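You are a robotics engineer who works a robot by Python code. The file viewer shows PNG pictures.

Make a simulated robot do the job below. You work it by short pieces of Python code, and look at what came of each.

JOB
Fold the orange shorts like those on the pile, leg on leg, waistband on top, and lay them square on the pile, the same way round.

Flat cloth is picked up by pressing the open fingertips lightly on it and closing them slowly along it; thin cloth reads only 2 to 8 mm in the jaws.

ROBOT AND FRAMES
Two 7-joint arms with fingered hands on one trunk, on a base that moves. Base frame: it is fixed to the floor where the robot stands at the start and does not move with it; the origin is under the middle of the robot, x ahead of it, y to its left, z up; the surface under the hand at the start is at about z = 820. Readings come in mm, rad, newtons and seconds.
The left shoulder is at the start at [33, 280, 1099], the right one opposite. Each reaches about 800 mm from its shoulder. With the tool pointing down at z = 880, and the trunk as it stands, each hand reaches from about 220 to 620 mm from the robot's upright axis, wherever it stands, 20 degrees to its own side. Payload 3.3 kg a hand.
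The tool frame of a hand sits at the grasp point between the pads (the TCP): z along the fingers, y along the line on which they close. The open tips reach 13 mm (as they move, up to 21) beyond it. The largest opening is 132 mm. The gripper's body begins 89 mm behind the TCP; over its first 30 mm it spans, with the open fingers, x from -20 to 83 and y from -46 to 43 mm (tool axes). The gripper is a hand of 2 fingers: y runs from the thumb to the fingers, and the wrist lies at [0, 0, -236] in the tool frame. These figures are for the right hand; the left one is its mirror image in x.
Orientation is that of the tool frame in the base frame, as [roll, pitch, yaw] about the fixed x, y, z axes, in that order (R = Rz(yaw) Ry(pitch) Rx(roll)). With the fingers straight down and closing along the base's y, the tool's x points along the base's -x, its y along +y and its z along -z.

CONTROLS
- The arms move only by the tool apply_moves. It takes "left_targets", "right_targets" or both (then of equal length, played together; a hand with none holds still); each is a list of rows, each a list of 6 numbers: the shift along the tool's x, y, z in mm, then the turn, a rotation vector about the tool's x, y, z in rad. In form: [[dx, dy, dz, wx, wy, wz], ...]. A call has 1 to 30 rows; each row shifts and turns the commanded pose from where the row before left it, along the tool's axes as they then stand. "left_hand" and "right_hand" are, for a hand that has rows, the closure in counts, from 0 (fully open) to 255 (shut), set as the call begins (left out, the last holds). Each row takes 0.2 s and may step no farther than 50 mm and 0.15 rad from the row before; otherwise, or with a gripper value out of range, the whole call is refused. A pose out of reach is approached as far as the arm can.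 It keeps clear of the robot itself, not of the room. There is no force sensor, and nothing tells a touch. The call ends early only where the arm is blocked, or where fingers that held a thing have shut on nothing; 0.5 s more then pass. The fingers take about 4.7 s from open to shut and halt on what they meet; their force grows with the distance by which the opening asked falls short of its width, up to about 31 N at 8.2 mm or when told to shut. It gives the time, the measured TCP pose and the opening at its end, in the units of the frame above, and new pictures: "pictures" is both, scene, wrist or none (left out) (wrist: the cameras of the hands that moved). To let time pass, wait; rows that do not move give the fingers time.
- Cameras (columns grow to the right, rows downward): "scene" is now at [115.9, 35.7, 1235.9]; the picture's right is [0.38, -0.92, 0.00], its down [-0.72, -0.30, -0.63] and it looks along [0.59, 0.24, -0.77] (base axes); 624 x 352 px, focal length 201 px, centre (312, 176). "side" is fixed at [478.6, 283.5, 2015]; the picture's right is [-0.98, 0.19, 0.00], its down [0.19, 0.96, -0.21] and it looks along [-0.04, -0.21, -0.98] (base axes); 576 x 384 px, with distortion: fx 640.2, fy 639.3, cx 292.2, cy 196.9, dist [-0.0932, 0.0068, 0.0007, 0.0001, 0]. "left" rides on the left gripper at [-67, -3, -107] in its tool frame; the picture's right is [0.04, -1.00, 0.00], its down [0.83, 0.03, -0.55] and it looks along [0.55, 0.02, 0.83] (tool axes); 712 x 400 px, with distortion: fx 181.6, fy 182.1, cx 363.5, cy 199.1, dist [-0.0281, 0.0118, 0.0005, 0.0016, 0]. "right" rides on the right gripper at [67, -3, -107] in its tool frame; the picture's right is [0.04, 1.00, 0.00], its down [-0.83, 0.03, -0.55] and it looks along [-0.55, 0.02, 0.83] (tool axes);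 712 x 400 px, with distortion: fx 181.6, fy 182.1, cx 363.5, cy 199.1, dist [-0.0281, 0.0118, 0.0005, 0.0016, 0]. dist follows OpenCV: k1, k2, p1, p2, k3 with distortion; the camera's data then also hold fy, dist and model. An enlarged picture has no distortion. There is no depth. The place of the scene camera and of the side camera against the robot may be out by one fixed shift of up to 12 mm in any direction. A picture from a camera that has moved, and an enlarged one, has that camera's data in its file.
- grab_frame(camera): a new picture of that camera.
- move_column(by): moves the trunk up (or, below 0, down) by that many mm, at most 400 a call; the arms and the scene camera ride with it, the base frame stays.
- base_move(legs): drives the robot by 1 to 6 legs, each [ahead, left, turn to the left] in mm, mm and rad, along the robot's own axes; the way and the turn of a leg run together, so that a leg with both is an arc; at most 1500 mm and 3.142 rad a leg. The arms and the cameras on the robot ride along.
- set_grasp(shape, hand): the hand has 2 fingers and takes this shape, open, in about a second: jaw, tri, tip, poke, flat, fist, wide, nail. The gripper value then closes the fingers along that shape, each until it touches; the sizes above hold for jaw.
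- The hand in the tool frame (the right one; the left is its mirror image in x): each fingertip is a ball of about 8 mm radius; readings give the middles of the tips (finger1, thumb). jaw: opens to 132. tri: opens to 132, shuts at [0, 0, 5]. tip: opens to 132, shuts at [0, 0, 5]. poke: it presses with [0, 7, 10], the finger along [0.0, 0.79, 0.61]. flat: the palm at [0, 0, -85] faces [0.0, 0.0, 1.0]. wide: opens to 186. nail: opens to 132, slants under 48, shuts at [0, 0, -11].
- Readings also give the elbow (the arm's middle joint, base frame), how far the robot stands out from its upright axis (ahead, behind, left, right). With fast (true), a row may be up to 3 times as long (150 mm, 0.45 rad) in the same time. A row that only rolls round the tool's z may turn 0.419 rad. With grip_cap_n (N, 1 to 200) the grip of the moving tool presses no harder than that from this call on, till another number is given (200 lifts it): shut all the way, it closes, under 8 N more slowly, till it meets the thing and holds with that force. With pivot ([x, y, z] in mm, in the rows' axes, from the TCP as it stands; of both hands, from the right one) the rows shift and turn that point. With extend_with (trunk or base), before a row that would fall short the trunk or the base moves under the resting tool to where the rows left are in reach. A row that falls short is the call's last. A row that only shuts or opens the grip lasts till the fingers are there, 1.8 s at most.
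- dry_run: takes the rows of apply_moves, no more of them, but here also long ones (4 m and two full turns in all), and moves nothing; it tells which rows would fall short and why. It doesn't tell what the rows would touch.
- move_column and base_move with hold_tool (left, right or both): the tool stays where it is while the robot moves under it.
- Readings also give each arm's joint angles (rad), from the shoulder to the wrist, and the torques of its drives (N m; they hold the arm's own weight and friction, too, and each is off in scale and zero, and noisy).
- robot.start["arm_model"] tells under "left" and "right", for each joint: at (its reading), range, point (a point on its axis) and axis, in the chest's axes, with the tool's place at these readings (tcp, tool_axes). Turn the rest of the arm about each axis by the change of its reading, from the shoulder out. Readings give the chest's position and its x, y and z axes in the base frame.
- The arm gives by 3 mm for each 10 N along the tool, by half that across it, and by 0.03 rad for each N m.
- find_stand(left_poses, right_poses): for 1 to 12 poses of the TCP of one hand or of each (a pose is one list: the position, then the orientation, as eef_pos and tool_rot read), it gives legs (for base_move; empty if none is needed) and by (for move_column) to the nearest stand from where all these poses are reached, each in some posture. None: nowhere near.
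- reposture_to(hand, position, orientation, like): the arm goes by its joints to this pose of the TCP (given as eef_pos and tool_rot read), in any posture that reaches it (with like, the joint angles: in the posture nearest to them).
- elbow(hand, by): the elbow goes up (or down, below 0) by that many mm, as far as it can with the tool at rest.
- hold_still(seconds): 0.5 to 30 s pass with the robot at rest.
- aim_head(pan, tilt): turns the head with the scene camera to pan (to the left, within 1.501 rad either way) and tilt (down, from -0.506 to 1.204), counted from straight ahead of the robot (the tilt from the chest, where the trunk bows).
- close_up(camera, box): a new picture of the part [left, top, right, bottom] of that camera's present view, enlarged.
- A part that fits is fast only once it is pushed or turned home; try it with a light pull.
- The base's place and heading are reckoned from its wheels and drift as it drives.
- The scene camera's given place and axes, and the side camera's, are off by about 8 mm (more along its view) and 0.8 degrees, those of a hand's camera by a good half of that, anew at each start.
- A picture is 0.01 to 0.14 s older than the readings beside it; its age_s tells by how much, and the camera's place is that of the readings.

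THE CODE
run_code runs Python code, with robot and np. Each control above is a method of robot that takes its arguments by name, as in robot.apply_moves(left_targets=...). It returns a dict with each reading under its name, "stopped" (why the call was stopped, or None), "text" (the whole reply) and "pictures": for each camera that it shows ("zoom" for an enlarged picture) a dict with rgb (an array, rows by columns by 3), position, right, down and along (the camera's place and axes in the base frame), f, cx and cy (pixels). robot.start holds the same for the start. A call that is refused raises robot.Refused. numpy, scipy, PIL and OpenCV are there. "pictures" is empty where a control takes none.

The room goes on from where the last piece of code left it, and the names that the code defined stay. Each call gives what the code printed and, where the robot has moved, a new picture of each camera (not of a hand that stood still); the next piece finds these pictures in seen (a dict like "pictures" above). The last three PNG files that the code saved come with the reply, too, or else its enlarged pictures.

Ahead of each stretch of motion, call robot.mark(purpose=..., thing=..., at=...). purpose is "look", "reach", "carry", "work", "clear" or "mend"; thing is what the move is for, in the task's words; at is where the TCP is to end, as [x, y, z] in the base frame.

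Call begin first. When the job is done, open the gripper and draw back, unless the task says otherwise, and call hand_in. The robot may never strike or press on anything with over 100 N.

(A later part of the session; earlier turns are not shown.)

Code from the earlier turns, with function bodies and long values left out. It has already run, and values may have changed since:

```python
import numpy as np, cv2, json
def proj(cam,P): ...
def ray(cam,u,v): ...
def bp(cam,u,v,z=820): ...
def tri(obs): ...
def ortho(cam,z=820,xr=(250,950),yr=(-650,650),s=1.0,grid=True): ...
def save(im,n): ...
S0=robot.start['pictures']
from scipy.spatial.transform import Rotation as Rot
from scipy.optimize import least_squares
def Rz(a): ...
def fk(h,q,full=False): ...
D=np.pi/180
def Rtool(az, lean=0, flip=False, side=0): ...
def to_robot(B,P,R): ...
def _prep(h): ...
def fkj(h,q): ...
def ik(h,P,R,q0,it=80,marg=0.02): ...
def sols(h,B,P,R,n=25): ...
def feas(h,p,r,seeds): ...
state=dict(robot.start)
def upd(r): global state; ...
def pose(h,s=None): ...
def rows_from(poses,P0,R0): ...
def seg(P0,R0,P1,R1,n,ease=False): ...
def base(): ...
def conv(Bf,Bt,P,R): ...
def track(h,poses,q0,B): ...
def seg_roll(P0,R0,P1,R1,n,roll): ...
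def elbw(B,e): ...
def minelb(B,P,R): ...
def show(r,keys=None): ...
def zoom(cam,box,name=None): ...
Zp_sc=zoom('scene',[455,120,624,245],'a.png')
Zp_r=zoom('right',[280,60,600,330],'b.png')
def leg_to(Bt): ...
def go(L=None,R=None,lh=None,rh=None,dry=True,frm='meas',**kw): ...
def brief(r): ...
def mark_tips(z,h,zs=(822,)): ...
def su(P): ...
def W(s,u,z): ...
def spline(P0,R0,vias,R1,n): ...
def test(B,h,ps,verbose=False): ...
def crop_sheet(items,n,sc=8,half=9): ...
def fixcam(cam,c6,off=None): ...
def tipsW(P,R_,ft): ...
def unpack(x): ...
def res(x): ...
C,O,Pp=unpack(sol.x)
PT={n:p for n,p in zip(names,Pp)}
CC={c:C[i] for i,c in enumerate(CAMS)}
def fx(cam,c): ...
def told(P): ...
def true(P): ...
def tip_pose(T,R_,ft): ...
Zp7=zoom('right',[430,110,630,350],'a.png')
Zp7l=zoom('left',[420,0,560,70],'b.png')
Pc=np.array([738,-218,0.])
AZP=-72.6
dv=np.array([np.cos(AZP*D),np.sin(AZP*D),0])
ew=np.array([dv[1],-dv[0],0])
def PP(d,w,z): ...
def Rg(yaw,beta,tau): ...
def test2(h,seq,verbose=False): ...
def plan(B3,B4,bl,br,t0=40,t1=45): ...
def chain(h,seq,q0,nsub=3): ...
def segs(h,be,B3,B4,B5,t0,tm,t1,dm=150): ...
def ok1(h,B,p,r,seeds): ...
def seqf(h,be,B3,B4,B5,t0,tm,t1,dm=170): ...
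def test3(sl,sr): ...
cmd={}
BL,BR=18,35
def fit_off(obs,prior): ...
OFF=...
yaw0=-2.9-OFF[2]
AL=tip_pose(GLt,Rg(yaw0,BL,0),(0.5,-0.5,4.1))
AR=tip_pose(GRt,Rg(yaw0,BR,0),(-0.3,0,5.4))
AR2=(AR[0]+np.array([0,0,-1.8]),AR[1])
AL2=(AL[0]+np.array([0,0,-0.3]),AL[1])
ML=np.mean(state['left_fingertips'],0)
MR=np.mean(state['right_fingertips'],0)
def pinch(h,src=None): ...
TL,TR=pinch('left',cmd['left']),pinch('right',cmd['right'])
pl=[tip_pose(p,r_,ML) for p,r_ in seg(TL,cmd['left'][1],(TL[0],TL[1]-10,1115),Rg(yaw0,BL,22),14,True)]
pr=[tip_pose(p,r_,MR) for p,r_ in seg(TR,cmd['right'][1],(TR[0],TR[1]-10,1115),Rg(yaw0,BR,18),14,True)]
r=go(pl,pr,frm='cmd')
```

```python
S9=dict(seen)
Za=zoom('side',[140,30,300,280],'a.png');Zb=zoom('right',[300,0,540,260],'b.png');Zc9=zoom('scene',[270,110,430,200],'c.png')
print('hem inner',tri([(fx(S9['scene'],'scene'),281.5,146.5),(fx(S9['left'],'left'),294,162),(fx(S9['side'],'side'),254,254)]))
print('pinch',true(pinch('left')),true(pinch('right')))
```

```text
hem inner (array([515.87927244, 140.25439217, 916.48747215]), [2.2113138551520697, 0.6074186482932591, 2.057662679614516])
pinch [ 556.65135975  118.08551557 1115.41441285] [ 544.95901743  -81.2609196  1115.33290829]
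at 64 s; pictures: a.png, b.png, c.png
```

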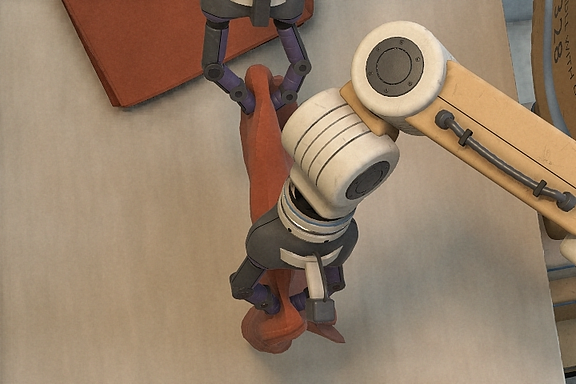

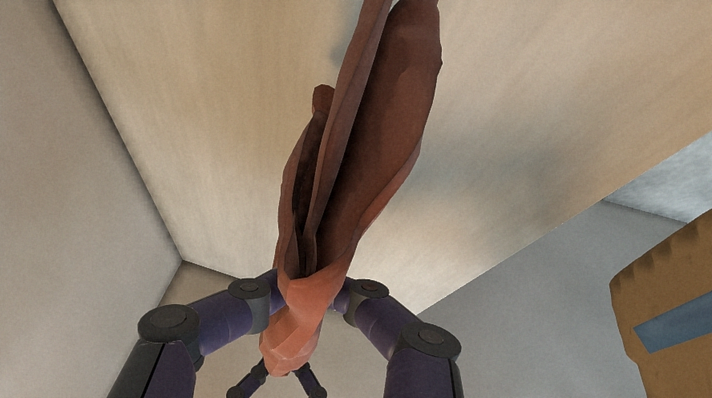

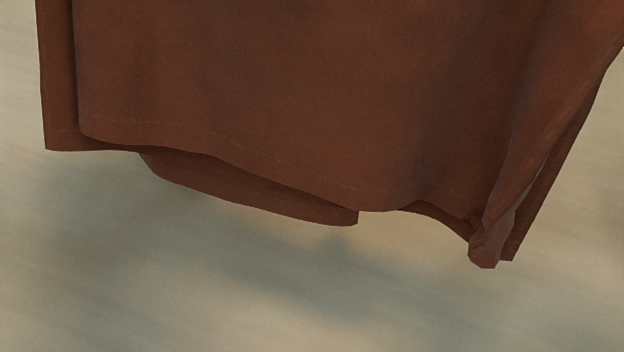

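```python
WL_,WR_=36,235   # pinch places across the pile
def LP(d,z,ta,be=BL): return tip_pose(told(PP(d,WL_,z)),Rg(AZP-OFF[2],be,ta),ML)
def RP(d,z,ta,be=BR): return tip_pose(told(PP(d,WR_,z)),Rg(AZP-OFF[2],be,ta),MR)
b=base()
for B4 in [(105,-200,-28),(108,-160,-30),(108,-155,-35),(108,-130,-36),(108,-130,-42),(108,-100,-45)]:
    print(B4)
    for tl in (62,75):
        w_,qs,el=chain('left',[(b,*pose('left')),(B4,*LP(275,1110,tl)),(B4,*LP(170,995,60))],state['left_joint angles'],6)
        print('   L',tl,round(w_),qs[1][0])
    for t0,tm in ((40,30),(55,40)):
        w_,qs,el=chain('right',[(b,*pose('right')),(B4,*RP(275,1110,t0)),(B4,*RP(220,1045,(t0+tm)/2)),(B4,*RP(170,995,tm))],state['right_joint angles'],6)
        q=qs[1][0].copy();best=None
        for q3 in np.arange(q[2],-2.56,-0.1):
            q[2]=q3;q2,e,pts=ik('right',*to_robot(B4,*RP(275,1110,t0)),q)
            if e<1: best=(elbw(B4,pts[3]),q2.round(2));q=q2.copy()
        print('   R',t0,[x[1] for x in qs],qs[1][0],[int(e[1]) for e in el[1:]],'best',best)
```

```text
(105, -200, -28)
   L 62 0 [ 2.13 -0.04 -2.34  0.68 -0.34  0.3  -0.86]
   L 75 0 [ 2.12  0.13 -2.3   1.   -0.13 -0.08 -0.84]
   R 40 [0, 0, 0, 0] [ 2.31  0.03 -1.78  1.16 -1.25 -0.1   0.13] [-554, -558, -550] best (array([ 188., -511., 1319.]), array([ 2.56, -0.08, -2.3 ,  1.3 , -0.82,  0.22,  0.45]))
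   R 55 [0, 0, 0, 0] [ 2.32 -0.02 -1.83  1.33 -1.29 -0.33  0.21] [-541, -532, -522] best (array([ 191., -480., 1322.]), array([ 2.61, -0.18, -2.34,  1.45, -0.87, -0.01,  0.51]))
(108, -160, -30)
   L 62 0 [ 2.01 -0.2  -2.47  0.32 -0.32  0.48 -0.79]
   L 75 0 [ 2.08  0.03 -2.32  0.85 -0.16 -0.04 -0.79]
   R 40 [0, 0, 0, 0] [ 2.28  0.07 -1.79  1.11 -1.19 -0.08  0.02] [-531, -540, -537] best (array([ 184., -491., 1312.]), array([ 2.52, -0.04, -2.32,  1.25, -0.78,  0.23,  0.36]))
   R 55 [0, 0, 0, 0] [ 2.29  0.05 -1.84  1.31 -1.21 -0.34  0.09] [-525, -521, -514] best (array([ 185., -465., 1318.]), array([ 2.57, -0.12, -2.37,  1.42, -0.81, -0.04,  0.41]))
(108, -155, -35)
   L 62 0 [ 2.16  0.02 -2.38  0.74 -0.38  0.24 -0.81]
   L 75 0 [ 2.15  0.17 -2.35  1.05 -0.18 -0.15 -0.78]
   R 40 [0, 0, 0, 0] [ 2.26 -0.07 -1.82  0.91 -1.12  0.01 -0.08] [-500, -518, -518] best (array([ 179., -469., 1297.]), array([ 2.47, -0.15, -2.34,  1.08, -0.72,  0.31,  0.32]))
   R 55 [0, 0, 0, 0] [ 2.27 -0.06 -1.84  1.16 -1.12 -0.3  -0.01] [-503, -504, -500] best (array([ 177., -451., 1303.]), array([ 2.51, -0.2 , -2.35,  1.27, -0.77,  0.01,  0.34]))
(108, -130, -36)
   L 62 0 [ 2.09 -0.08 -2.43  0.52 -0.38  0.34 -0.8 ]
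   L 75 0 [ 2.12  0.11 -2.36  0.93 -0.2  -0.1  -0.76]
   R 40 [0, 0, 0, 0] [ 2.24 -0.07 -1.85  0.83 -1.08  0.05 -0.16] [-478, -501, -506] best (array([ 178., -453., 1289.]), array([ 2.43, -0.14, -2.36,  1.01, -0.68,  0.34,  0.26]))
   R 55 [0, 0, 0, 0] [ 2.24 -0.03 -1.85  1.12 -1.07 -0.28 -0.09] [-489, -493, -491] best (array([ 174., -437., 1299.]), array([ 2.49, -0.18, -2.38,  1.23, -0.71,  0.02,  0.29]))
(108, -130, -42)
   L 62 0 [ 2.23  0.15 -2.4   0.91 -0.43  0.13 -0.78]
   L 75 0 [ 2.22  0.29 -2.39  1.18 -0.23 -0.23 -0.76]
   R 40 [0, 42, 0, 0] [ 2.26 -0.2  -2.08  0.77 -0.92  0.3  -0.06] [-461, -472, -484] best None
   R 55 [0, 0, 0, 0] [ 2.22 -0.2  -1.87  0.9  -0.98 -0.19 -0.19] [-457, -467, -469] best (array([ 177., -456., 1248.]), array([ 2.23, -0.2 , -1.89,  0.91, -0.97, -0.17, -0.17]))
(108, -100, -45)
   L 62 0 [ 2.2   0.13 -2.43  0.83 -0.44  0.16 -0.77]
   L 75 0 [ 2.2   0.27 -2.41  1.12 -0.25 -0.22 -0.73]
   R 40 [0, 30, 30, 0] [ 2.37 -0.2  -2.55  0.93 -0.27  0.4   0.36] [-427, -423, -453] best None
   R 55 [0, 1, 0, 0] [ 1.86 -0.2  -1.02  0.68 -0.96 -0.79 -1.02] [-454, -462, -460] best None
at 64 s; pictures: none, as the robot has not moved
```

```python
WL_,WR_=35,233
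B4=(108,-140,-35);B5=(110,-60,-22)
b=base()
def pair_path(L0,R0,L1,R1,n,ease=True):
    a0,b0=pinch('left',L0),pinch('right',R0);a1,b1=pinch('left',L1),pinch('right',R1)
    def par(a,c): v=a-c;return (a+c)/2,np.arctan2(v[1],v[0]),np.hypot(v[0],v[1]),v[2]
    p0,p1=par(a0,b0),par(a1,b1);pl=[];pr=[]
    rl=Rot.from_matrix(L0[1].T@L1[1]).as_rotvec();rr=Rot.from_matrix(R0[1].T@R1[1]).as_rotvec()
    for i in range(1,n+1):
        t=i/n
        if ease:t=0.3*t+0.7*(3*t*t-2*t**3)
        m,an,ln,dz=[x+(y-x)*t for x,y in zip(p0,p1)]
        v=np.array([np.cos(an)*ln,np.sin(an)*ln,dz])/2
        pl.append(tip_pose(m+v,L0[1]@Rot.from_rotvec(rl*t).as_matrix(),ML));pr.append(tip_pose(m-v,R0[1]@Rot.from_rotvec(rr*t).as_matrix(),MR))
    return pl,pr
ML=np.mean(state['left_fingertips'],0);MR=np.mean(state['right_fingertips'],0)
sl=[(B4,*LP(275,1115,68)),(B4,*LP(265,1090,66)),(B4,*LP(165,990,60)),(B5,*LP(165,990,60)),(B5,*LP(25,868,55)),(B5,*LP(-10,885,55))]
sr=[(B4,*RP(275,1115,50)),(B4,*RP(265,1090,48)),(B4,*RP(165,990,35)),(B5,*RP(165,990,35)),(B5,*RP(25,868,40)),(B5,*RP(0,885,35))]
t=test3(sl,sr);print(t)
if t=='ok':
    robot.mark(purpose='carry',thing='folded orange shorts to the pile',at=sl[4][1].round().tolist())
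    pl,pr=pair_path(cmd['left'],cmd['right'],conv(B4,b,*sl[0][1:]),conv(B4,b,*sr[0][1:]),20)
    r=go(pl,pr,frm='cmd');brief(r)
    for h in ('left','right'):
        e=conv(base(),B4,state[h+'_elbow'],np.eye(3))[0];print(h,'elbow at B4',e.round())
    print(state['stands out'])
```

```text
[5, 6, 8, 11, 14, 15]left row 11 (row 11: the arm would meet the robot's body; short by 10.0 mm and 0.017 rad; another posture of the arm reaches
at 64 s; pictures: scene, side
```

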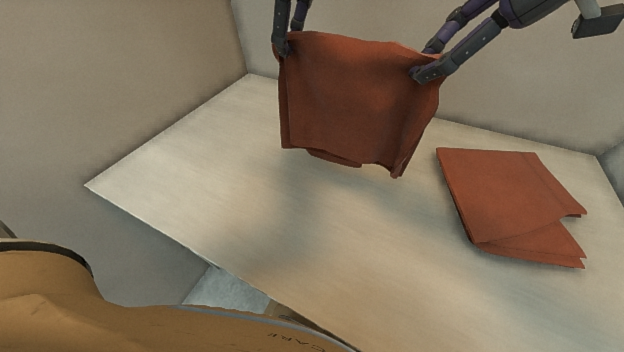

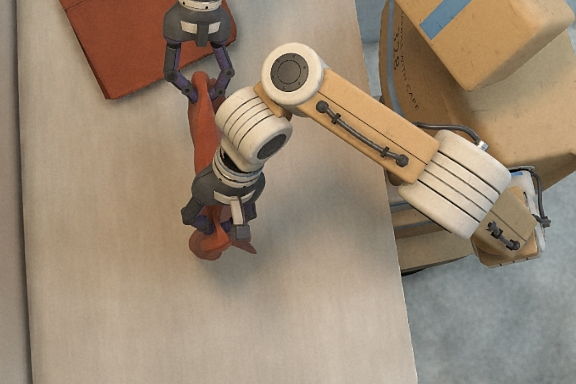

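```python
good=None
for dm,tl,tr,B5 in [(145,62,32,(110,-60,-22)),(150,66,32,(110,-60,-22)),(150,66,32,(110,-60,-25)),(135,62,28,(110,-50,-22)),(150,66,32,(110,-70,-23))]:
    sl=[(B4,*LP(275,1115,68)),(B4,*LP(265,1090,66)),(B4,*LP(dm,825+dm,tl)),(B5,*LP(dm,825+dm,tl)),(B5,*LP(25,868,55)),(B5,*LP(-10,885,55))]
    sr=[(B4,*RP(275,1115,50)),(B4,*RP(265,1090,48)),(B4,*RP(dm,825+dm,tr)),(B5,*RP(dm,825+dm,tr)),(B5,*RP(25,868,40)),(B5,*RP(0,885,35))]
    t=test3(sl,sr);print(dm,tl,tr,B5,t)
    if t=='ok' and good is None: good=(sl,sr)
if good:
    sl,sr=good
    robot.mark(purpose='carry',thing='folded orange shorts to the pile',at=sl[4][1].round().tolist())
    pl,pr=pair_path(cmd['left'],cmd['right'],conv(B4,b,*sl[0][1:]),conv(B4,b,*sr[0][1:]),20)
    r=go(pl,pr,frm='cmd');brief(r)
    for h in ('left','right'):
        e=conv(base(),B4,state[h+'_elbow'],np.eye(3))[0];print(h,'elbow at B4',e.round())
    print(state['stands out'])
```

```text
145 62 32 (110, -60, -22) ok
150 66 32 (110, -60, -22) ok
150 66 32 (110, -60, -25) ok
135 62 28 (110, -50, -22) ok
150 66 32 (110, -70, -23) ok
t 68.9 stopped None
left [ 871.5   26.3 1122.4] err [1.  0.1 0.7] w 12.5 tips [[868.1, 30.0, 1107.1], [873.9, 24.9, 1124.2]] elbow [412.0, 199.0, 1213.0]
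    q [2.087, 0.07, -2.149, 0.768, -0.421, 0.051, -0.967] tau [18.55, 1.18, 4.11, -4.09, 1.3, -1.04, 0.03] ft [[-0.5, 16.0, 1.4], [0.3, -2.7, 1.9]]
right [ 755.8 -135.2 1127.9] err [-0.1  0.5  0.3] w 12.5 tips [[745.6, -126.1, 1107.8], [755.6, -133.7, 1123.7]] elbow [384.0, -326.0, 1263.0]
    q [2.257, -0.014, -1.806, 1.089, -1.119, -0.209, -0.077] tau [15.54, 3.52, 3.63, -2.95, 0.65, -0.73, -0.08] ft [[0.6, 24.1, 2.7], [0.2, 3.9, 2.2]]
left elbow at B4 [ 514.  -82. 1213.]
right elbow at B4 [ 189. -495. 1263.]
[780.0, 300.0, 350.0, 340.0]
at 69 s; pictures: scene, right, left, side
```

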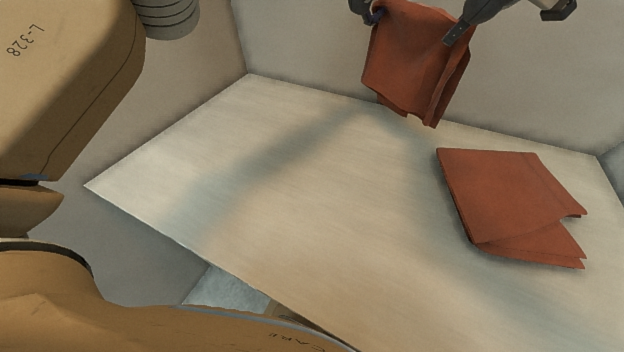

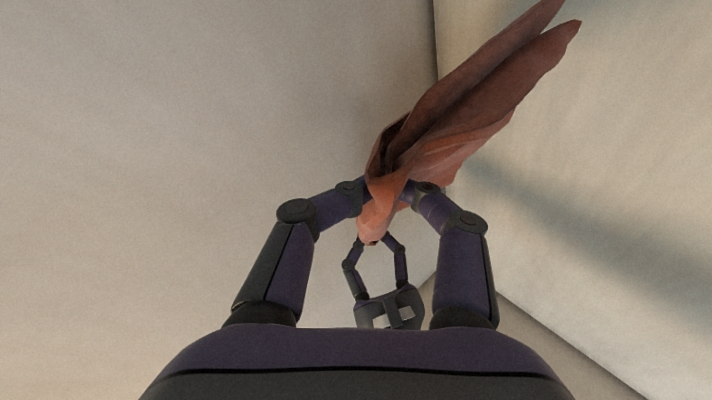

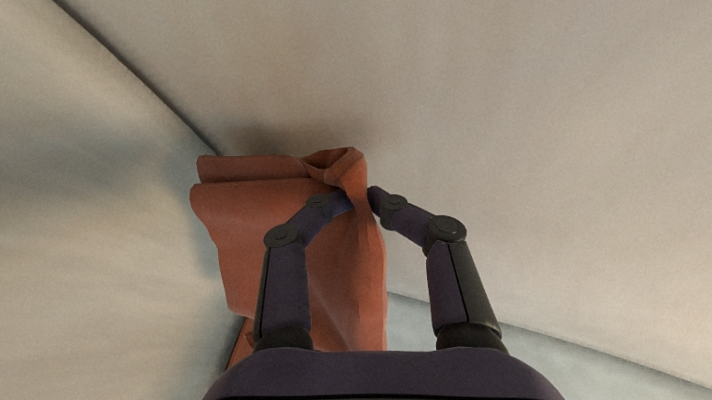

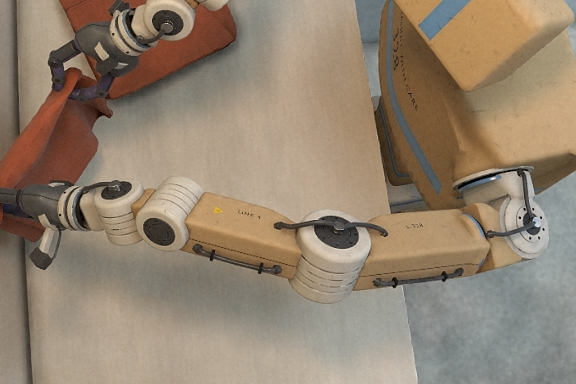

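```python
S10=dict(seen)
Za=zoom('scene',[335,0,515,140],'a.png');Zb=zoom('left',[170,120,420,360],'b.png');Zc_=zoom('right',[340,0,620,260],'c.png')
```

```text
at 70 s; pictures: a.png, b.png, c.png
```

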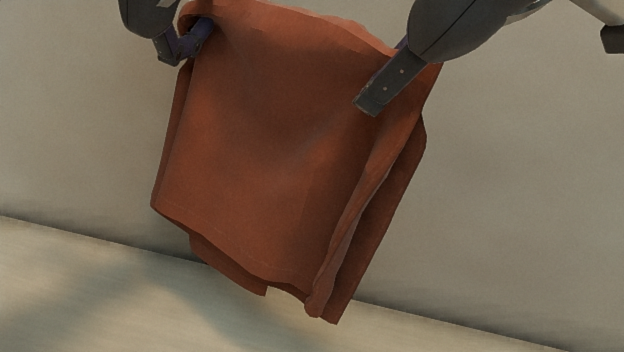

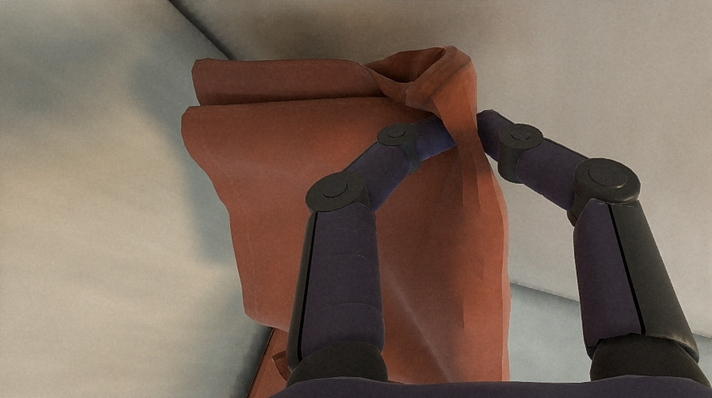

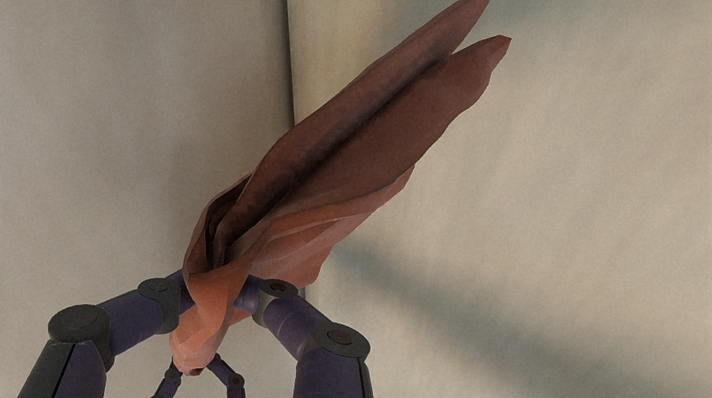

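```python
def dw(P): v=np.array(P)-Pc;return np.array([v@dv,v@ew,P[2]]).round(0)
b=base()
def atB4(P): return dw(true(conv(b,B4,told(P),np.eye(3))[0]))
A_,B_,C_=fx(Za,'scene'),fx(Zb,'left'),fx(Zc_,'right');sd10=fx(S10['side'],'side')
for nm,o in [('hem inner',[(A_,152,205),(B_,187,108)]),('hem outer top',[(A_,314,316),(C_,510,38),(sd10,112,116)]),('hem outer low',[(A_,334,323),(C_,492,0)]),('waist/low hem centre',[(A_,152,205),(B_,196,60)]),('waist centre',[(A_,190,250),(B_,196,60)])]:
    P,e=tri(o);print(nm,atB4(P),np.round(e,1))
print(atB4(true(pinch('left'))),atB4(true(pinch('right'))))
```

```text
hem inner [257.  27. 931.] [1.3 1.3]
hem outer top [276. 267. 910.] [2.3 3.8 3.3]
hem outer low [296. 279. 904.] [1. 1.]
waist/low hem centre [280.  -1. 913.] [1.5 1.5]
waist centre [334.  11. 833.] [20.7 20.7]
[ 276.   34. 1116.] [ 275.  233. 1115.]
at 70 s; pictures: none, as the robot has not moved
```

```python
r=upd(robot.base_move(legs=[leg_to(B4)]));cmd={}
brief(r);print(base(),dw(true(pinch('left'))),dw(true(pinch('right'))))
```

```text
t 72.7 stopped None
left [ 786.7 -490.3 1122.3] err None w 12.5 tips [[786.1, -485.4, 1107.0], [787.8, -492.9, 1124.1]] elbow [512.0, -84.0, 1213.0]
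    q [2.087, 0.072, -2.149, 0.773, -0.421, 0.047, -0.967] tau [17.47, 1.55, 4.06, -4.25, 1.4, -0.97, -0.04] ft [[-0.5, 16.0, 1.4], [0.3, -2.7, 1.9]]
right [ 599.1 -555.9 1128.3] err None w 12.1 tips [[596.0, -542.6, 1108.2], [599.8, -554.6, 1124.1]] elbow [185.0, -497.0, 1263.0]
    q [2.257, -0.014, -1.806, 1.089, -1.117, -0.209, -0.079] tau [15.01, 2.83, 3.03, -3.28, 0.61, -0.65, -0.11] ft [[0.6, 24.1, 2.7], [0.2, 3.9, 2.2]]
(105.4, -136.9, -35.52338329811104) [ 277.   39. 1116.] [ 276.  237. 1116.]
at 73 s; pictures: scene, right, left, side
```

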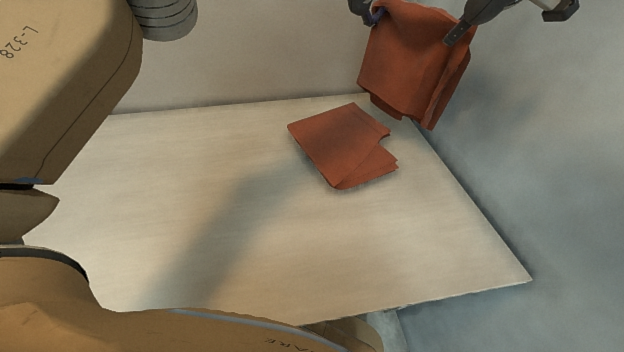

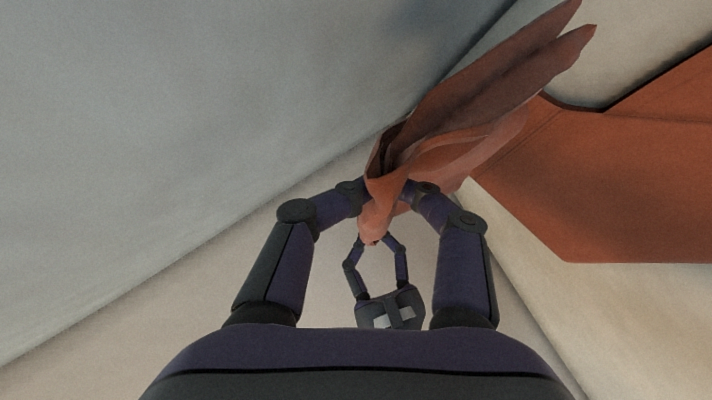

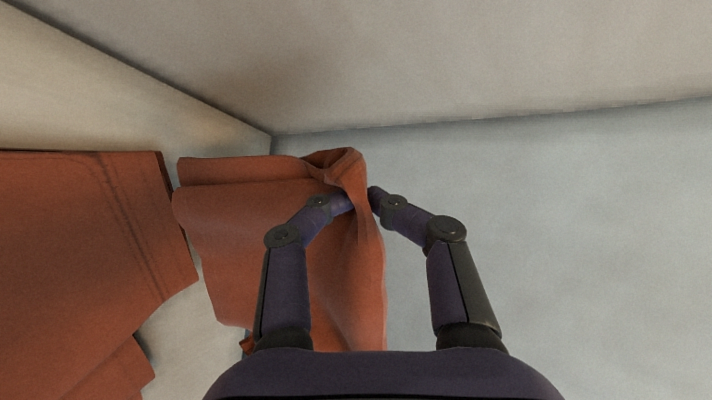

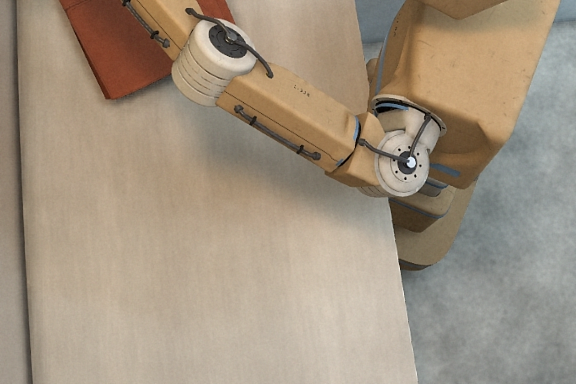

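```python
S11=dict(seen)
PT['Pfc']=np.array([738,-218,851.]);PT['Pwc']=np.array([815,-462,849.]);PT['Pwo']=np.array([645,-516,849.])
items=[('scene','TNR'),('left','TFR'),('scene','Pfc'),('right','Pfc'),('scene','Pwc'),('left','Pwc'),('left','Pwo'),('right','Pwo'),('right','Pwc')]
pred=[(c,n,*proj(fx(S11[c],c),PT[n])) for c,n in items]
crop_sheet([(c+n,S11[c],u-0.5,v-0.5) for c,n,u,v in pred],'a.png')
Za=zoom('scene',[275,60,475,200],'b.png');Zb=zoom('left',[120,120,400,380],'c.png')
```

```text
at 75 s; pictures: a.png, b.png, c.png
```

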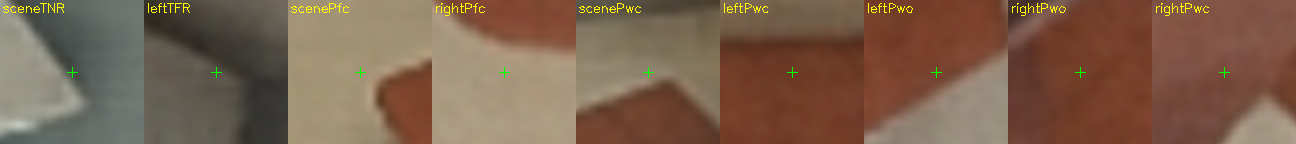

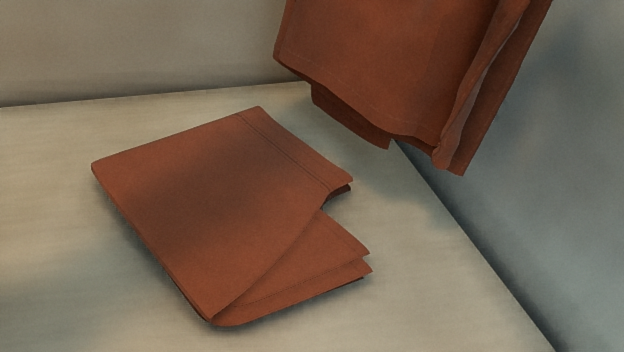

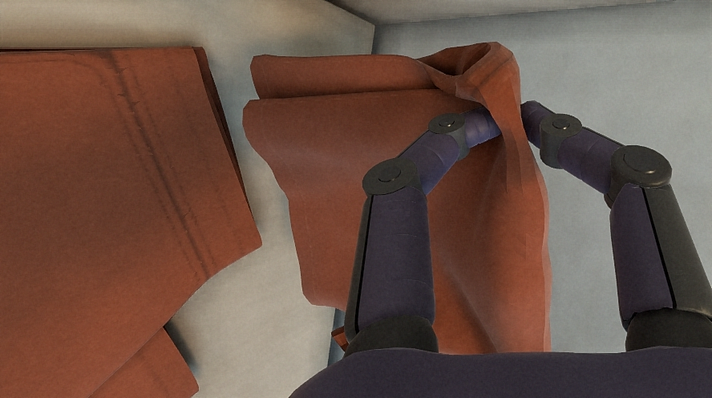

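```python
print([(c,n,round(u,1),round(v,1)) for c,n,u,v in pred])
P11={(c,n):np.array([u,v]) for c,n,u,v in pred}
O5=O[2].copy();O8=OFF.copy()
obs=[ # cam, pic, stop, name, uv, sigma
('scene',S11['scene'],11,'TNR',P11['scene','TNR']+(12/8,32/8),0.5),('left',S11['left'],11,'TFR',P11['left','TFR']+(30/8,10/8),0.7),
('scene',Za,11,'TFR',(311,82),4),
('scene',Za,11,'Pfc',(91,164),2),('scene',Za,11,'Pwc',(260,106),2),('scene',Za,11,'Pwo',(353,180),2),('scene',Za,11,'Pfo',(208,319),2),('scene',Za,11,'Pho',(370,255),2),
('left',Zb,11,'Pwc',(194,47),2),('left',Zb,11,'Pwo',(262,245),2),('left',Zb,11,'Pho',(199,392),2),('right',S11['right'],11,'Pfc',(566,262),1),
('right',Zp_r,0,'Pfc',(158,160),2),('right',Zp_r,0,'Pwc',(355,16),2),('right',Zp_r,0,'Pwo',(494,136),2),('right',Zp_r,0,'Pho',(537,262),2),
('scene',Zp_sc,0,'Pfc',(179,34),3),('scene',Zp_sc,0,'Pwo',(585,189),3),('scene',Zp_sc,0,'Pho',(593,292),3),('scene',Zp_sc,0,'Pfo',(309,257),3),
('side',S0['side'],0,'Pfc',(112.5,98.5),0.8),('side',S0['side'],0,'Pfo',(235.5,34.5),0.8),
('right',Zp7,5,'Pfc',(230,38),2),('right',Zp7,5,'Pwc',(462,39),2),('right',Zp7,5,'Pwo',(465,233),2),('right',Zp7,5,'Pho',(415,346),2),('left',Zp7l,5,'Pfo',(152,228),5)]
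pn=['Pfc','Pwc','Pwo','Pfo','Pho']
def f(x):
    o11=x[:3];pts=dict(PT);pts.update({n:x[3+3*i:6+3*i] for i,n in enumerate(pn)});out=[]
    for c,cam,st,n,uv,sg in obs:
        off={0:None,5:O5,11:o11}[st]
        out+=list((proj(fixcam(cam,CC[c],off),pts[n])-uv)/sg)
    return np.r_[out,(o11-O8)/np.array([10,10,1.5])]
x0=np.r_[O8,738,-218,851,815,-462,849,645,-516,849,483,-297,851,535,-480,840]
s=least_squares(f,x0,loss='soft_l1');print(s.x[:3].round(2));print(s.x[3:].reshape(-1,3).round(1));print(f(s.x).round(1))
```

```text
[('scene', 'TNR', np.float64(531.2), np.float64(275.8)), ('left', 'TFR', np.float64(267.9), np.float64(135.4)), ('scene', 'Pfc', np.float64(285.1), np.float64(123.6)), ('right', 'Pfc', np.float64(567.1), np.float64(265.7)), ('scene', 'Pwc', np.float64(351.0), np.float64(101.1)), ('left', 'Pwc', np.float64(140.8), np.float64(155.1)), ('left', 'Pwo', np.float64(189.5), np.float64(283.4)), ('right', 'Pwo', np.float64(532.8), np.float64(107.2)), ('right', 'Pwc', np.float64(463.5), np.float64(172.6))]
[-6.02 -7.11  0.61]
[[ 737.5 -218.2  845.4]
 [ 822.1 -468.   843.9]
 [ 643.8 -525.6  842. ]
 [ 479.6 -297.5  838.4]
 [ 529.  -490.8  838.5]]
[-0.2 -3.4 -1.3  2.8  8.5 -1.3  0.2 -0.6 -0.6 -1.1  0.1 -1.2  0.9  0.   0.2 -2.   0.3  2.2 -0.3  0.8 -0.8  0.4  0.4 -0.7  0.3  0.8  0.  -0.1  0.3
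 -0.3  0.5 -0.4  0.2 -0.1  1.2  0.1  1.6  0.5  0.   1.4  0.5  1.3  1.5  7.5  0.8 -1.  -0.7 -1.1 -2.7 -1.  -2.1 -1.3  0.4 -0.8 -0.4 -0.4  0.5]
at 75 s; pictures: none, as the robot has not moved
```

```python
OFF=s.x[:3].copy()
Pc=np.array([737.5,-218.2,0.]);AZP=-72.2;dv=np.array([np.cos(AZP*D),np.sin(AZP*D),0]);ew=np.array([dv[1],-dv[0],0])
for i,n_ in enumerate(pn): PT[n_]=s.x[3+3*i:6+3*i];print(n_,dw(PT[n_]))
ML=np.mean(state['left_fingertips'],0);MR=np.mean(state['right_fingertips'],0)
a,c=dw(true(pinch('left'))),dw(true(pinch('right')));print(a,c)
WL_,WR_=38,236
from scipy.interpolate import PchipInterpolator
def lay(keys,n):
    K=np.array(keys,float);s_=np.r_[0,np.cumsum(np.linalg.norm(np.diff(K[:,:2],axis=0),axis=1))];f_=PchipInterpolator(s_/s_[-1],K)
    pl=[];pr=[];l0=pose('left');r0=pose('right')
    for i in range(1,n+1):
        t=i/n;t=0.6*t+0.4*(3*t*t-2*t**3);d,z,tl,tr=f_(t)
        Lp,Rp=LP(d,z,tl),RP(d,z,tr);k=max(0,1-i/5)
        pl.append((Lp[0]+k*(l0[0]-LP(*K[0,[0,1,2]])[0]),Lp[1]));pr.append((Rp[0]+k*(r0[0]-RP(*K[0,[0,1,3]])[0]),Rp[1]))
    return pl,pr
d0=(a[0]+c[0])/2
pl,pr=lay([(d0,1116,68,50),(282,1066,66,48),(255,1039,65,45),(205,1017,64,39),(162,991,63,34),(145,976,62,32)],18)
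r=go(pl,pr);brief(r)
zoom('scene',[275,40,475,200],'a.png')
```

```text
Pfc [  0.   0. 845.]
Pwc [264.  -4. 844.]
Pwo [264. 183. 842.]
Pfo [ -3. 270. 838.]
Pho [196. 282. 839.]
[ 272.   36. 1116.] [ 273.  234. 1116.]
t 82.5 stopped None
left [ 747.7 -369.8  982.1] err [-0.1  0.8 -0.5] w 12.5 tips [[746.6, -363.4, 967.4], [748.9, -372.5, 983.6]] elbow [568.0, 40.0, 1193.0]
    q [2.063, 0.543, -2.168, 1.632, -0.37, -0.431, -1.035] tau [15.77, -0.31, 6.41, -2.33, 1.15, -0.75, -0.02] ft [[-0.5, 16.0, 1.4], [0.3, -2.7, 1.9]]
right [ 561.  -436.7  985. ] err [ 0.2  1.1 -0.3] w 12.1 tips [[556.3, -418.2, 970.1], [561.4, -434.2, 981.3]] elbow [213.0, -506.0, 1211.0]
    q [2.042, -0.042, -1.672, 1.454, -1.237, -0.344, 0.405] tau [14.07, 2.59, 4.82, -1.94, 0.36, -0.5, -0.05] ft [[0.6, 24.1, 2.7], [0.2, 3.9, 2.2]]
at 83 s; pictures: scene, right, left, side, a.png
```

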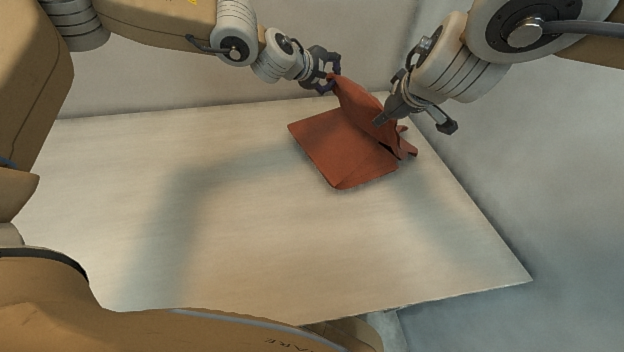

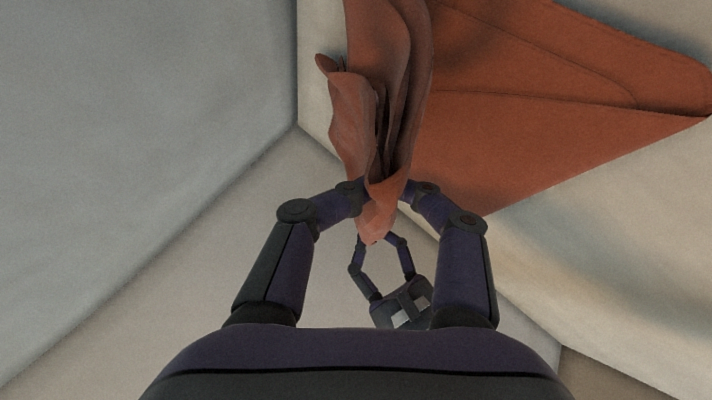

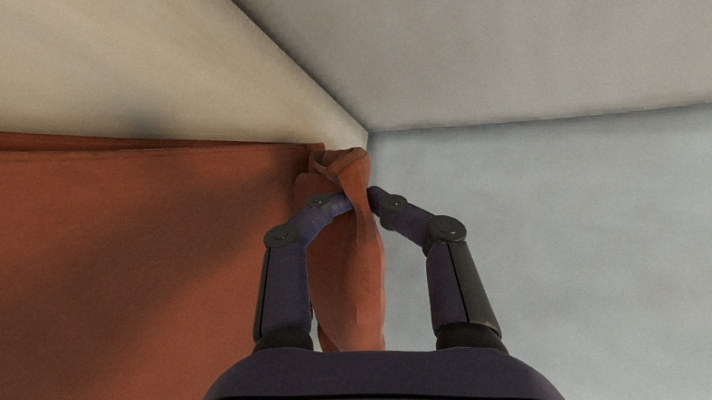

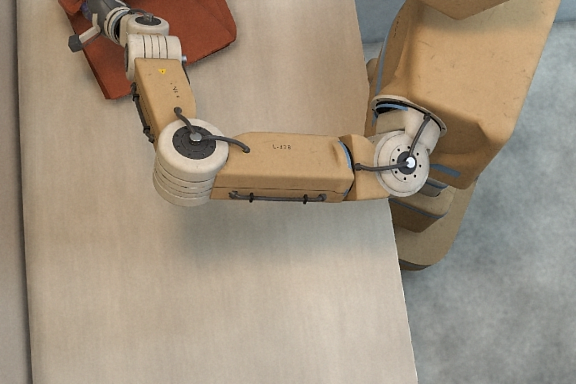

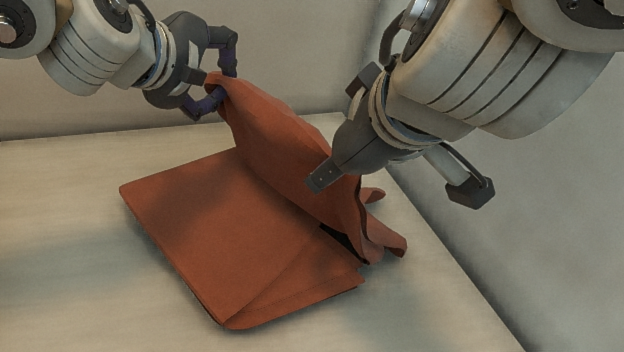

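```python
S12=dict(seen)
zoom('scene',[365,105,435,175],'a.png');zoom('right',[290,0,480,200],'b.png');zoom('left',[260,110,410,230],'c.png')
```

```text
at 83 s; pictures: a.png, b.png, c.png
```

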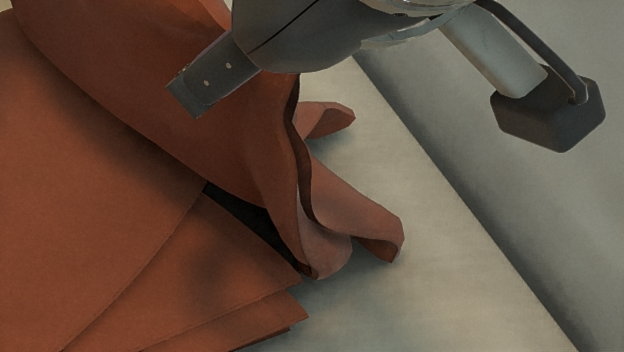

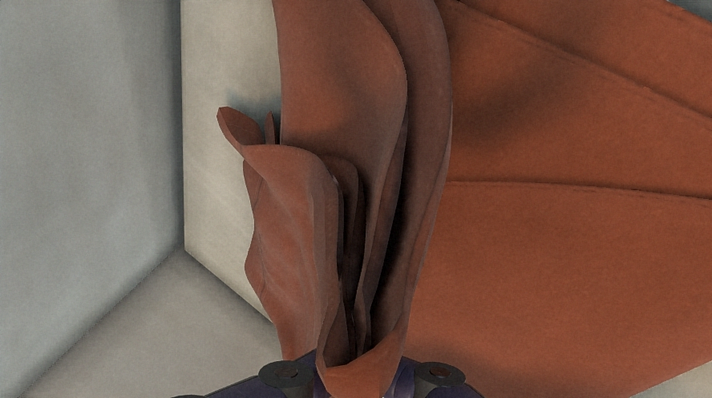

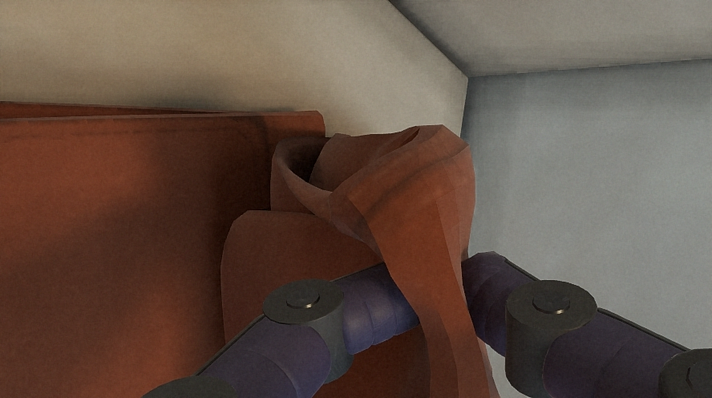

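```python
B5=(110,-60,-22)
b=base()
print(test3([(B5,*cmd['left']),(B5,*LP(24,864,55)),(B5,*LP(-10,885,55))],[(B5,*cmd['right']),(B5,*RP(24,862,40)),(B5,*RP(0,885,35))]))
r=upd(robot.base_move(legs=[leg_to(B5)],hold_tool='both'));cmd={}
brief(r);print(base(),dw(true(pinch('left'))),dw(true(pinch('right'))))
```

```text
ok
t 85.0 stopped None
left [ 750.6 -367.8  982.3] err None w 12.5 tips [[749.5, -361.4, 967.6], [751.8, -370.5, 983.8]] elbow [480.0, 24.0, 1145.0]
    q [1.845, -0.15, -2.093, 0.756, -0.346, -0.054, -1.087] tau [17.85, 2.22, 4.26, -2.89, 1.29, -0.88, 0.05] ft [[-0.5, 16.0, 1.4], [0.3, -2.7, 1.9]]
right [ 564.  -435.3  984.9] err None w 12.1 tips [[559.3, -416.8, 970.0], [564.4, -432.8, 981.2]] elbow [234.0, -520.0, 1211.0]
    q [2.07, 0.457, -1.719, 1.827, -1.323, -0.396, 0.494] tau [14.33, -0.51, 5.29, -1.33, 0.2, -0.49, 0.0] ft [[0.6, 24.1, 2.7], [0.2, 3.9, 2.2]]
(107.8, -57.4, -21.25673419935354) [143.  34. 976.] [144. 232. 976.]
at 85 s; pictures: scene, side
```

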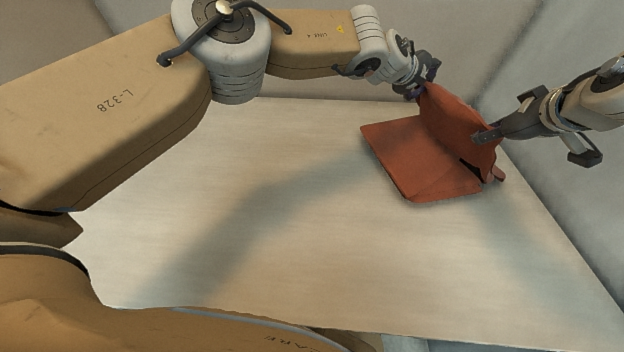

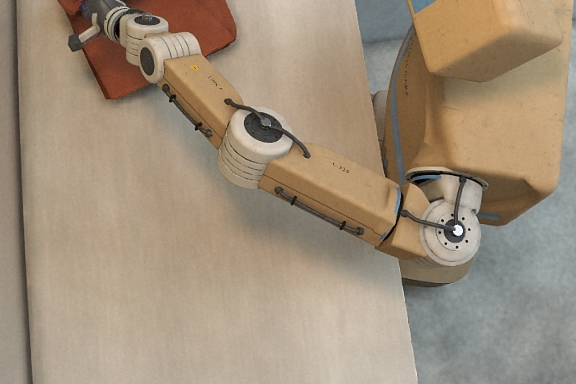

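```python
S13=dict(seen)
Za=zoom('scene',[345,70,525,215],'a.png')
for n_ in ('Pfc','Pfo','Pho'): print(n_,proj(fx(Za,'scene'),PT[n_]).round(1))
# shift of the left hand in the fixed camera
a=cv2.cvtColor(S12['side']['rgb'][0:60,60:125],cv2.COLOR_RGB2GRAY).astype(np.float32);c=cv2.cvtColor(S13['side']['rgb'][0:60,60:125],cv2.COLOR_RGB2GRAY).astype(np.float32)
t_=a[25:55,5:45];m=cv2.matchTemplate(c,t_,cv2.TM_CCOEFF_NORMED);print(np.unravel_index(m.argmax(),m.shape),m.max(),m[23:28,3:8].round(2))
```

```text
Pfc [131.9 137.1]
Pfo [248.  312.6]
Pho [428.3 274.6]
(np.int64(24), np.int64(5)) 0.9640936 [[0.68 0.8  0.84 0.77 0.67]
 [0.76 0.91 0.96 0.83 0.66]
 [0.81 0.92 0.95 0.79 0.59]
 [0.79 0.82 0.82 0.71 0.53]
 [0.69 0.69 0.68 0.62 0.49]]
at 85 s; pictures: a.png
```

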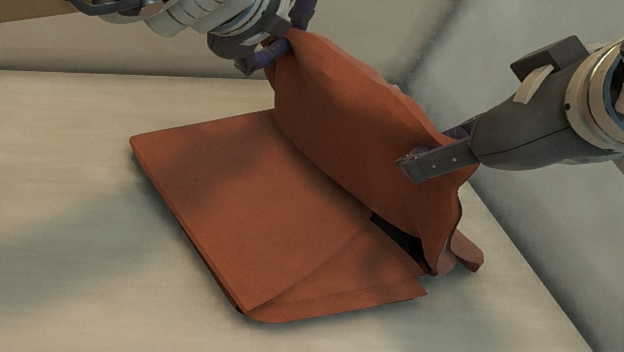

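```python
WL_,WR_=36,234
a,c=dw(true(pinch('left'))),dw(true(pinch('right')))
pl,pr=lay([((a[0]+c[0])/2,976,62,32),(85,921,58,37),(27,868,55,40)],14)
pr=[(p+np.array([0,0,-5*(i+1)/14]),r_) for i,(p,r_) in enumerate(pr)]
r=go(pl,pr);brief(r)
print(dw(true(pinch('left'))),dw(true(pinch('right'))))
zoom('scene',[335,85,535,225],'a.png');zoom('left',[200,80,500,300],'b.png');zoom('right',[200,0,560,300],'c.png')
```

```text
t 88.5 stopped None
left [ 714.8 -257.4  874.5] err [-0.2  0.6  0.2] w 12.1 tips [[713.8, -251.0, 860.6], [716.0, -260.3, 875.6]] elbow [524.0, 118.0, 1142.0]
    q [1.84, 0.202, -2.189, 1.419, -0.272, -0.386, -1.114] tau [15.68, 0.56, 5.46, -1.68, 0.43, -0.44, 0.03] ft [[-0.1, 15.1, 2.9], [0.3, -2.7, 1.9]]
right [ 527.7 -323.4  874. ] err [ 0.3 -0.3  0.3] w 12.1 tips [[523.8, -307.1, 856.5], [528.2, -321.4, 870.0]] elbow [306.0, -350.0, 1217.0]
    q [2.126, -0.204, -2.19, 1.977, -1.285, -0.538, 1.306] tau [10.58, 2.63, 3.3, -1.06, -0.09, -0.17, -0.1] ft [[0.6, 24.1, 2.7], [0.2, 3.9, 2.2]]
[ 26.  36. 868.] [ 27. 234. 863.]
at 88 s; pictures: scene, right, left, side, a.png, b.png, c.png
```

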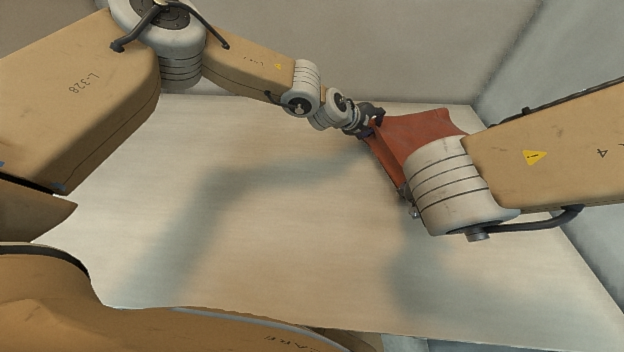

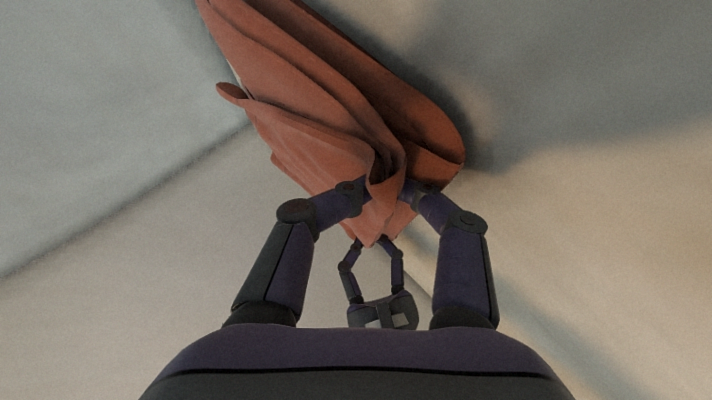

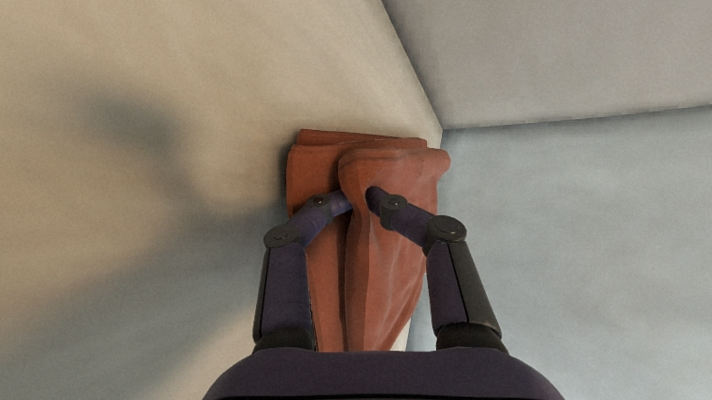

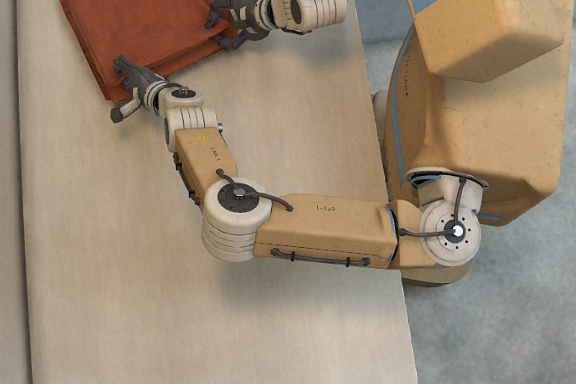

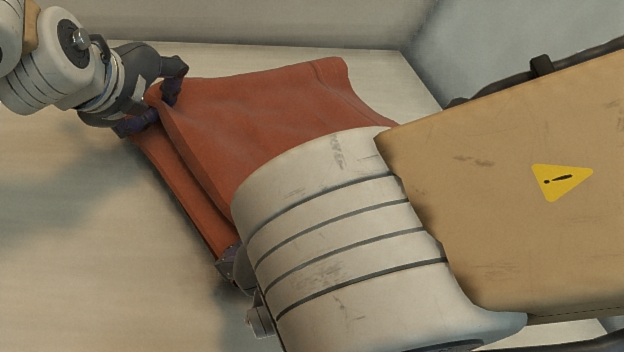

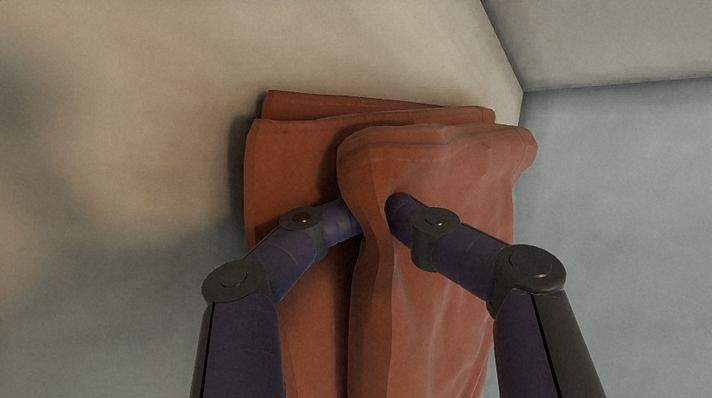

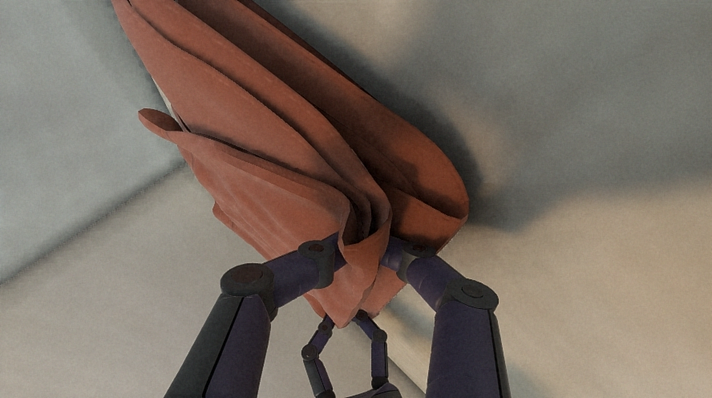

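```python
S14={c:robot.grab_frame(camera=c)['pictures'][c] for c in ('scene','left','right','side')}
Zs=zoom('side',[40,0,280,130]);Zl=zoom('left',[230,100,480,260]);Zsc=zoom('scene',[345,90,495,215])
def orthoP(cam,z,s=1.5,dr=(-60,320),wr=(-50,340),outline=True):
    ds=np.arange(dr[0],dr[1],1/s);ws=np.arange(wr[0],wr[1],1/s)
    Wg,Dg=np.meshgrid(ws,ds,indexing='ij')
    P=Pc+Dg[...,None]*dv+Wg[...,None]*ew+np.array([0,0,z])
    uv=proj(cam,P).astype(np.float32);im=np.ascontiguousarray(cv2.remap(cam['rgb'],uv[...,0],uv[...,1],cv2.INTER_CUBIC))
    if outline:
        pts=np.array([(0,0),(264,-4),(264,183),(225,187),(196,205),(196,282),(30,285),(-3,270)],float)
        cv2.polylines(im,[((pts-[dr[0],wr[0]])*s).astype(np.int32)],True,(0,255,0),1)
        for d in range(0,301,50): cv2.putText(im,str(d),(int((d-dr[0])*s),12),0,0.4,(255,255,0),1);cv2.line(im,(int((d-dr[0])*s),0),(int((d-dr[0])*s),20),(255,255,0),1)
    return im
save(np.hstack([orthoP(fx(Zs,'side'),845),orthoP(fx(Zs,'side'),870)]),'a.png')
save(np.hstack([orthoP(fx(Zsc,'scene'),858),orthoP(fx(Zl,'left'),858)]),'b.png')
save(Zs['rgb'],'c.png')
print('waist centre',[ (dw(P),np.round(e,1)) for P,e in [tri([(fx(S14['scene'],'scene'),446,108),(fx(S14['left'],'left'),448,152)])]])
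```

```text
waist centre [(array([288.,  14., 869.]), array([2.5, 2.5]))]
at 88 s; pictures: a.png, b.png, c.png
```

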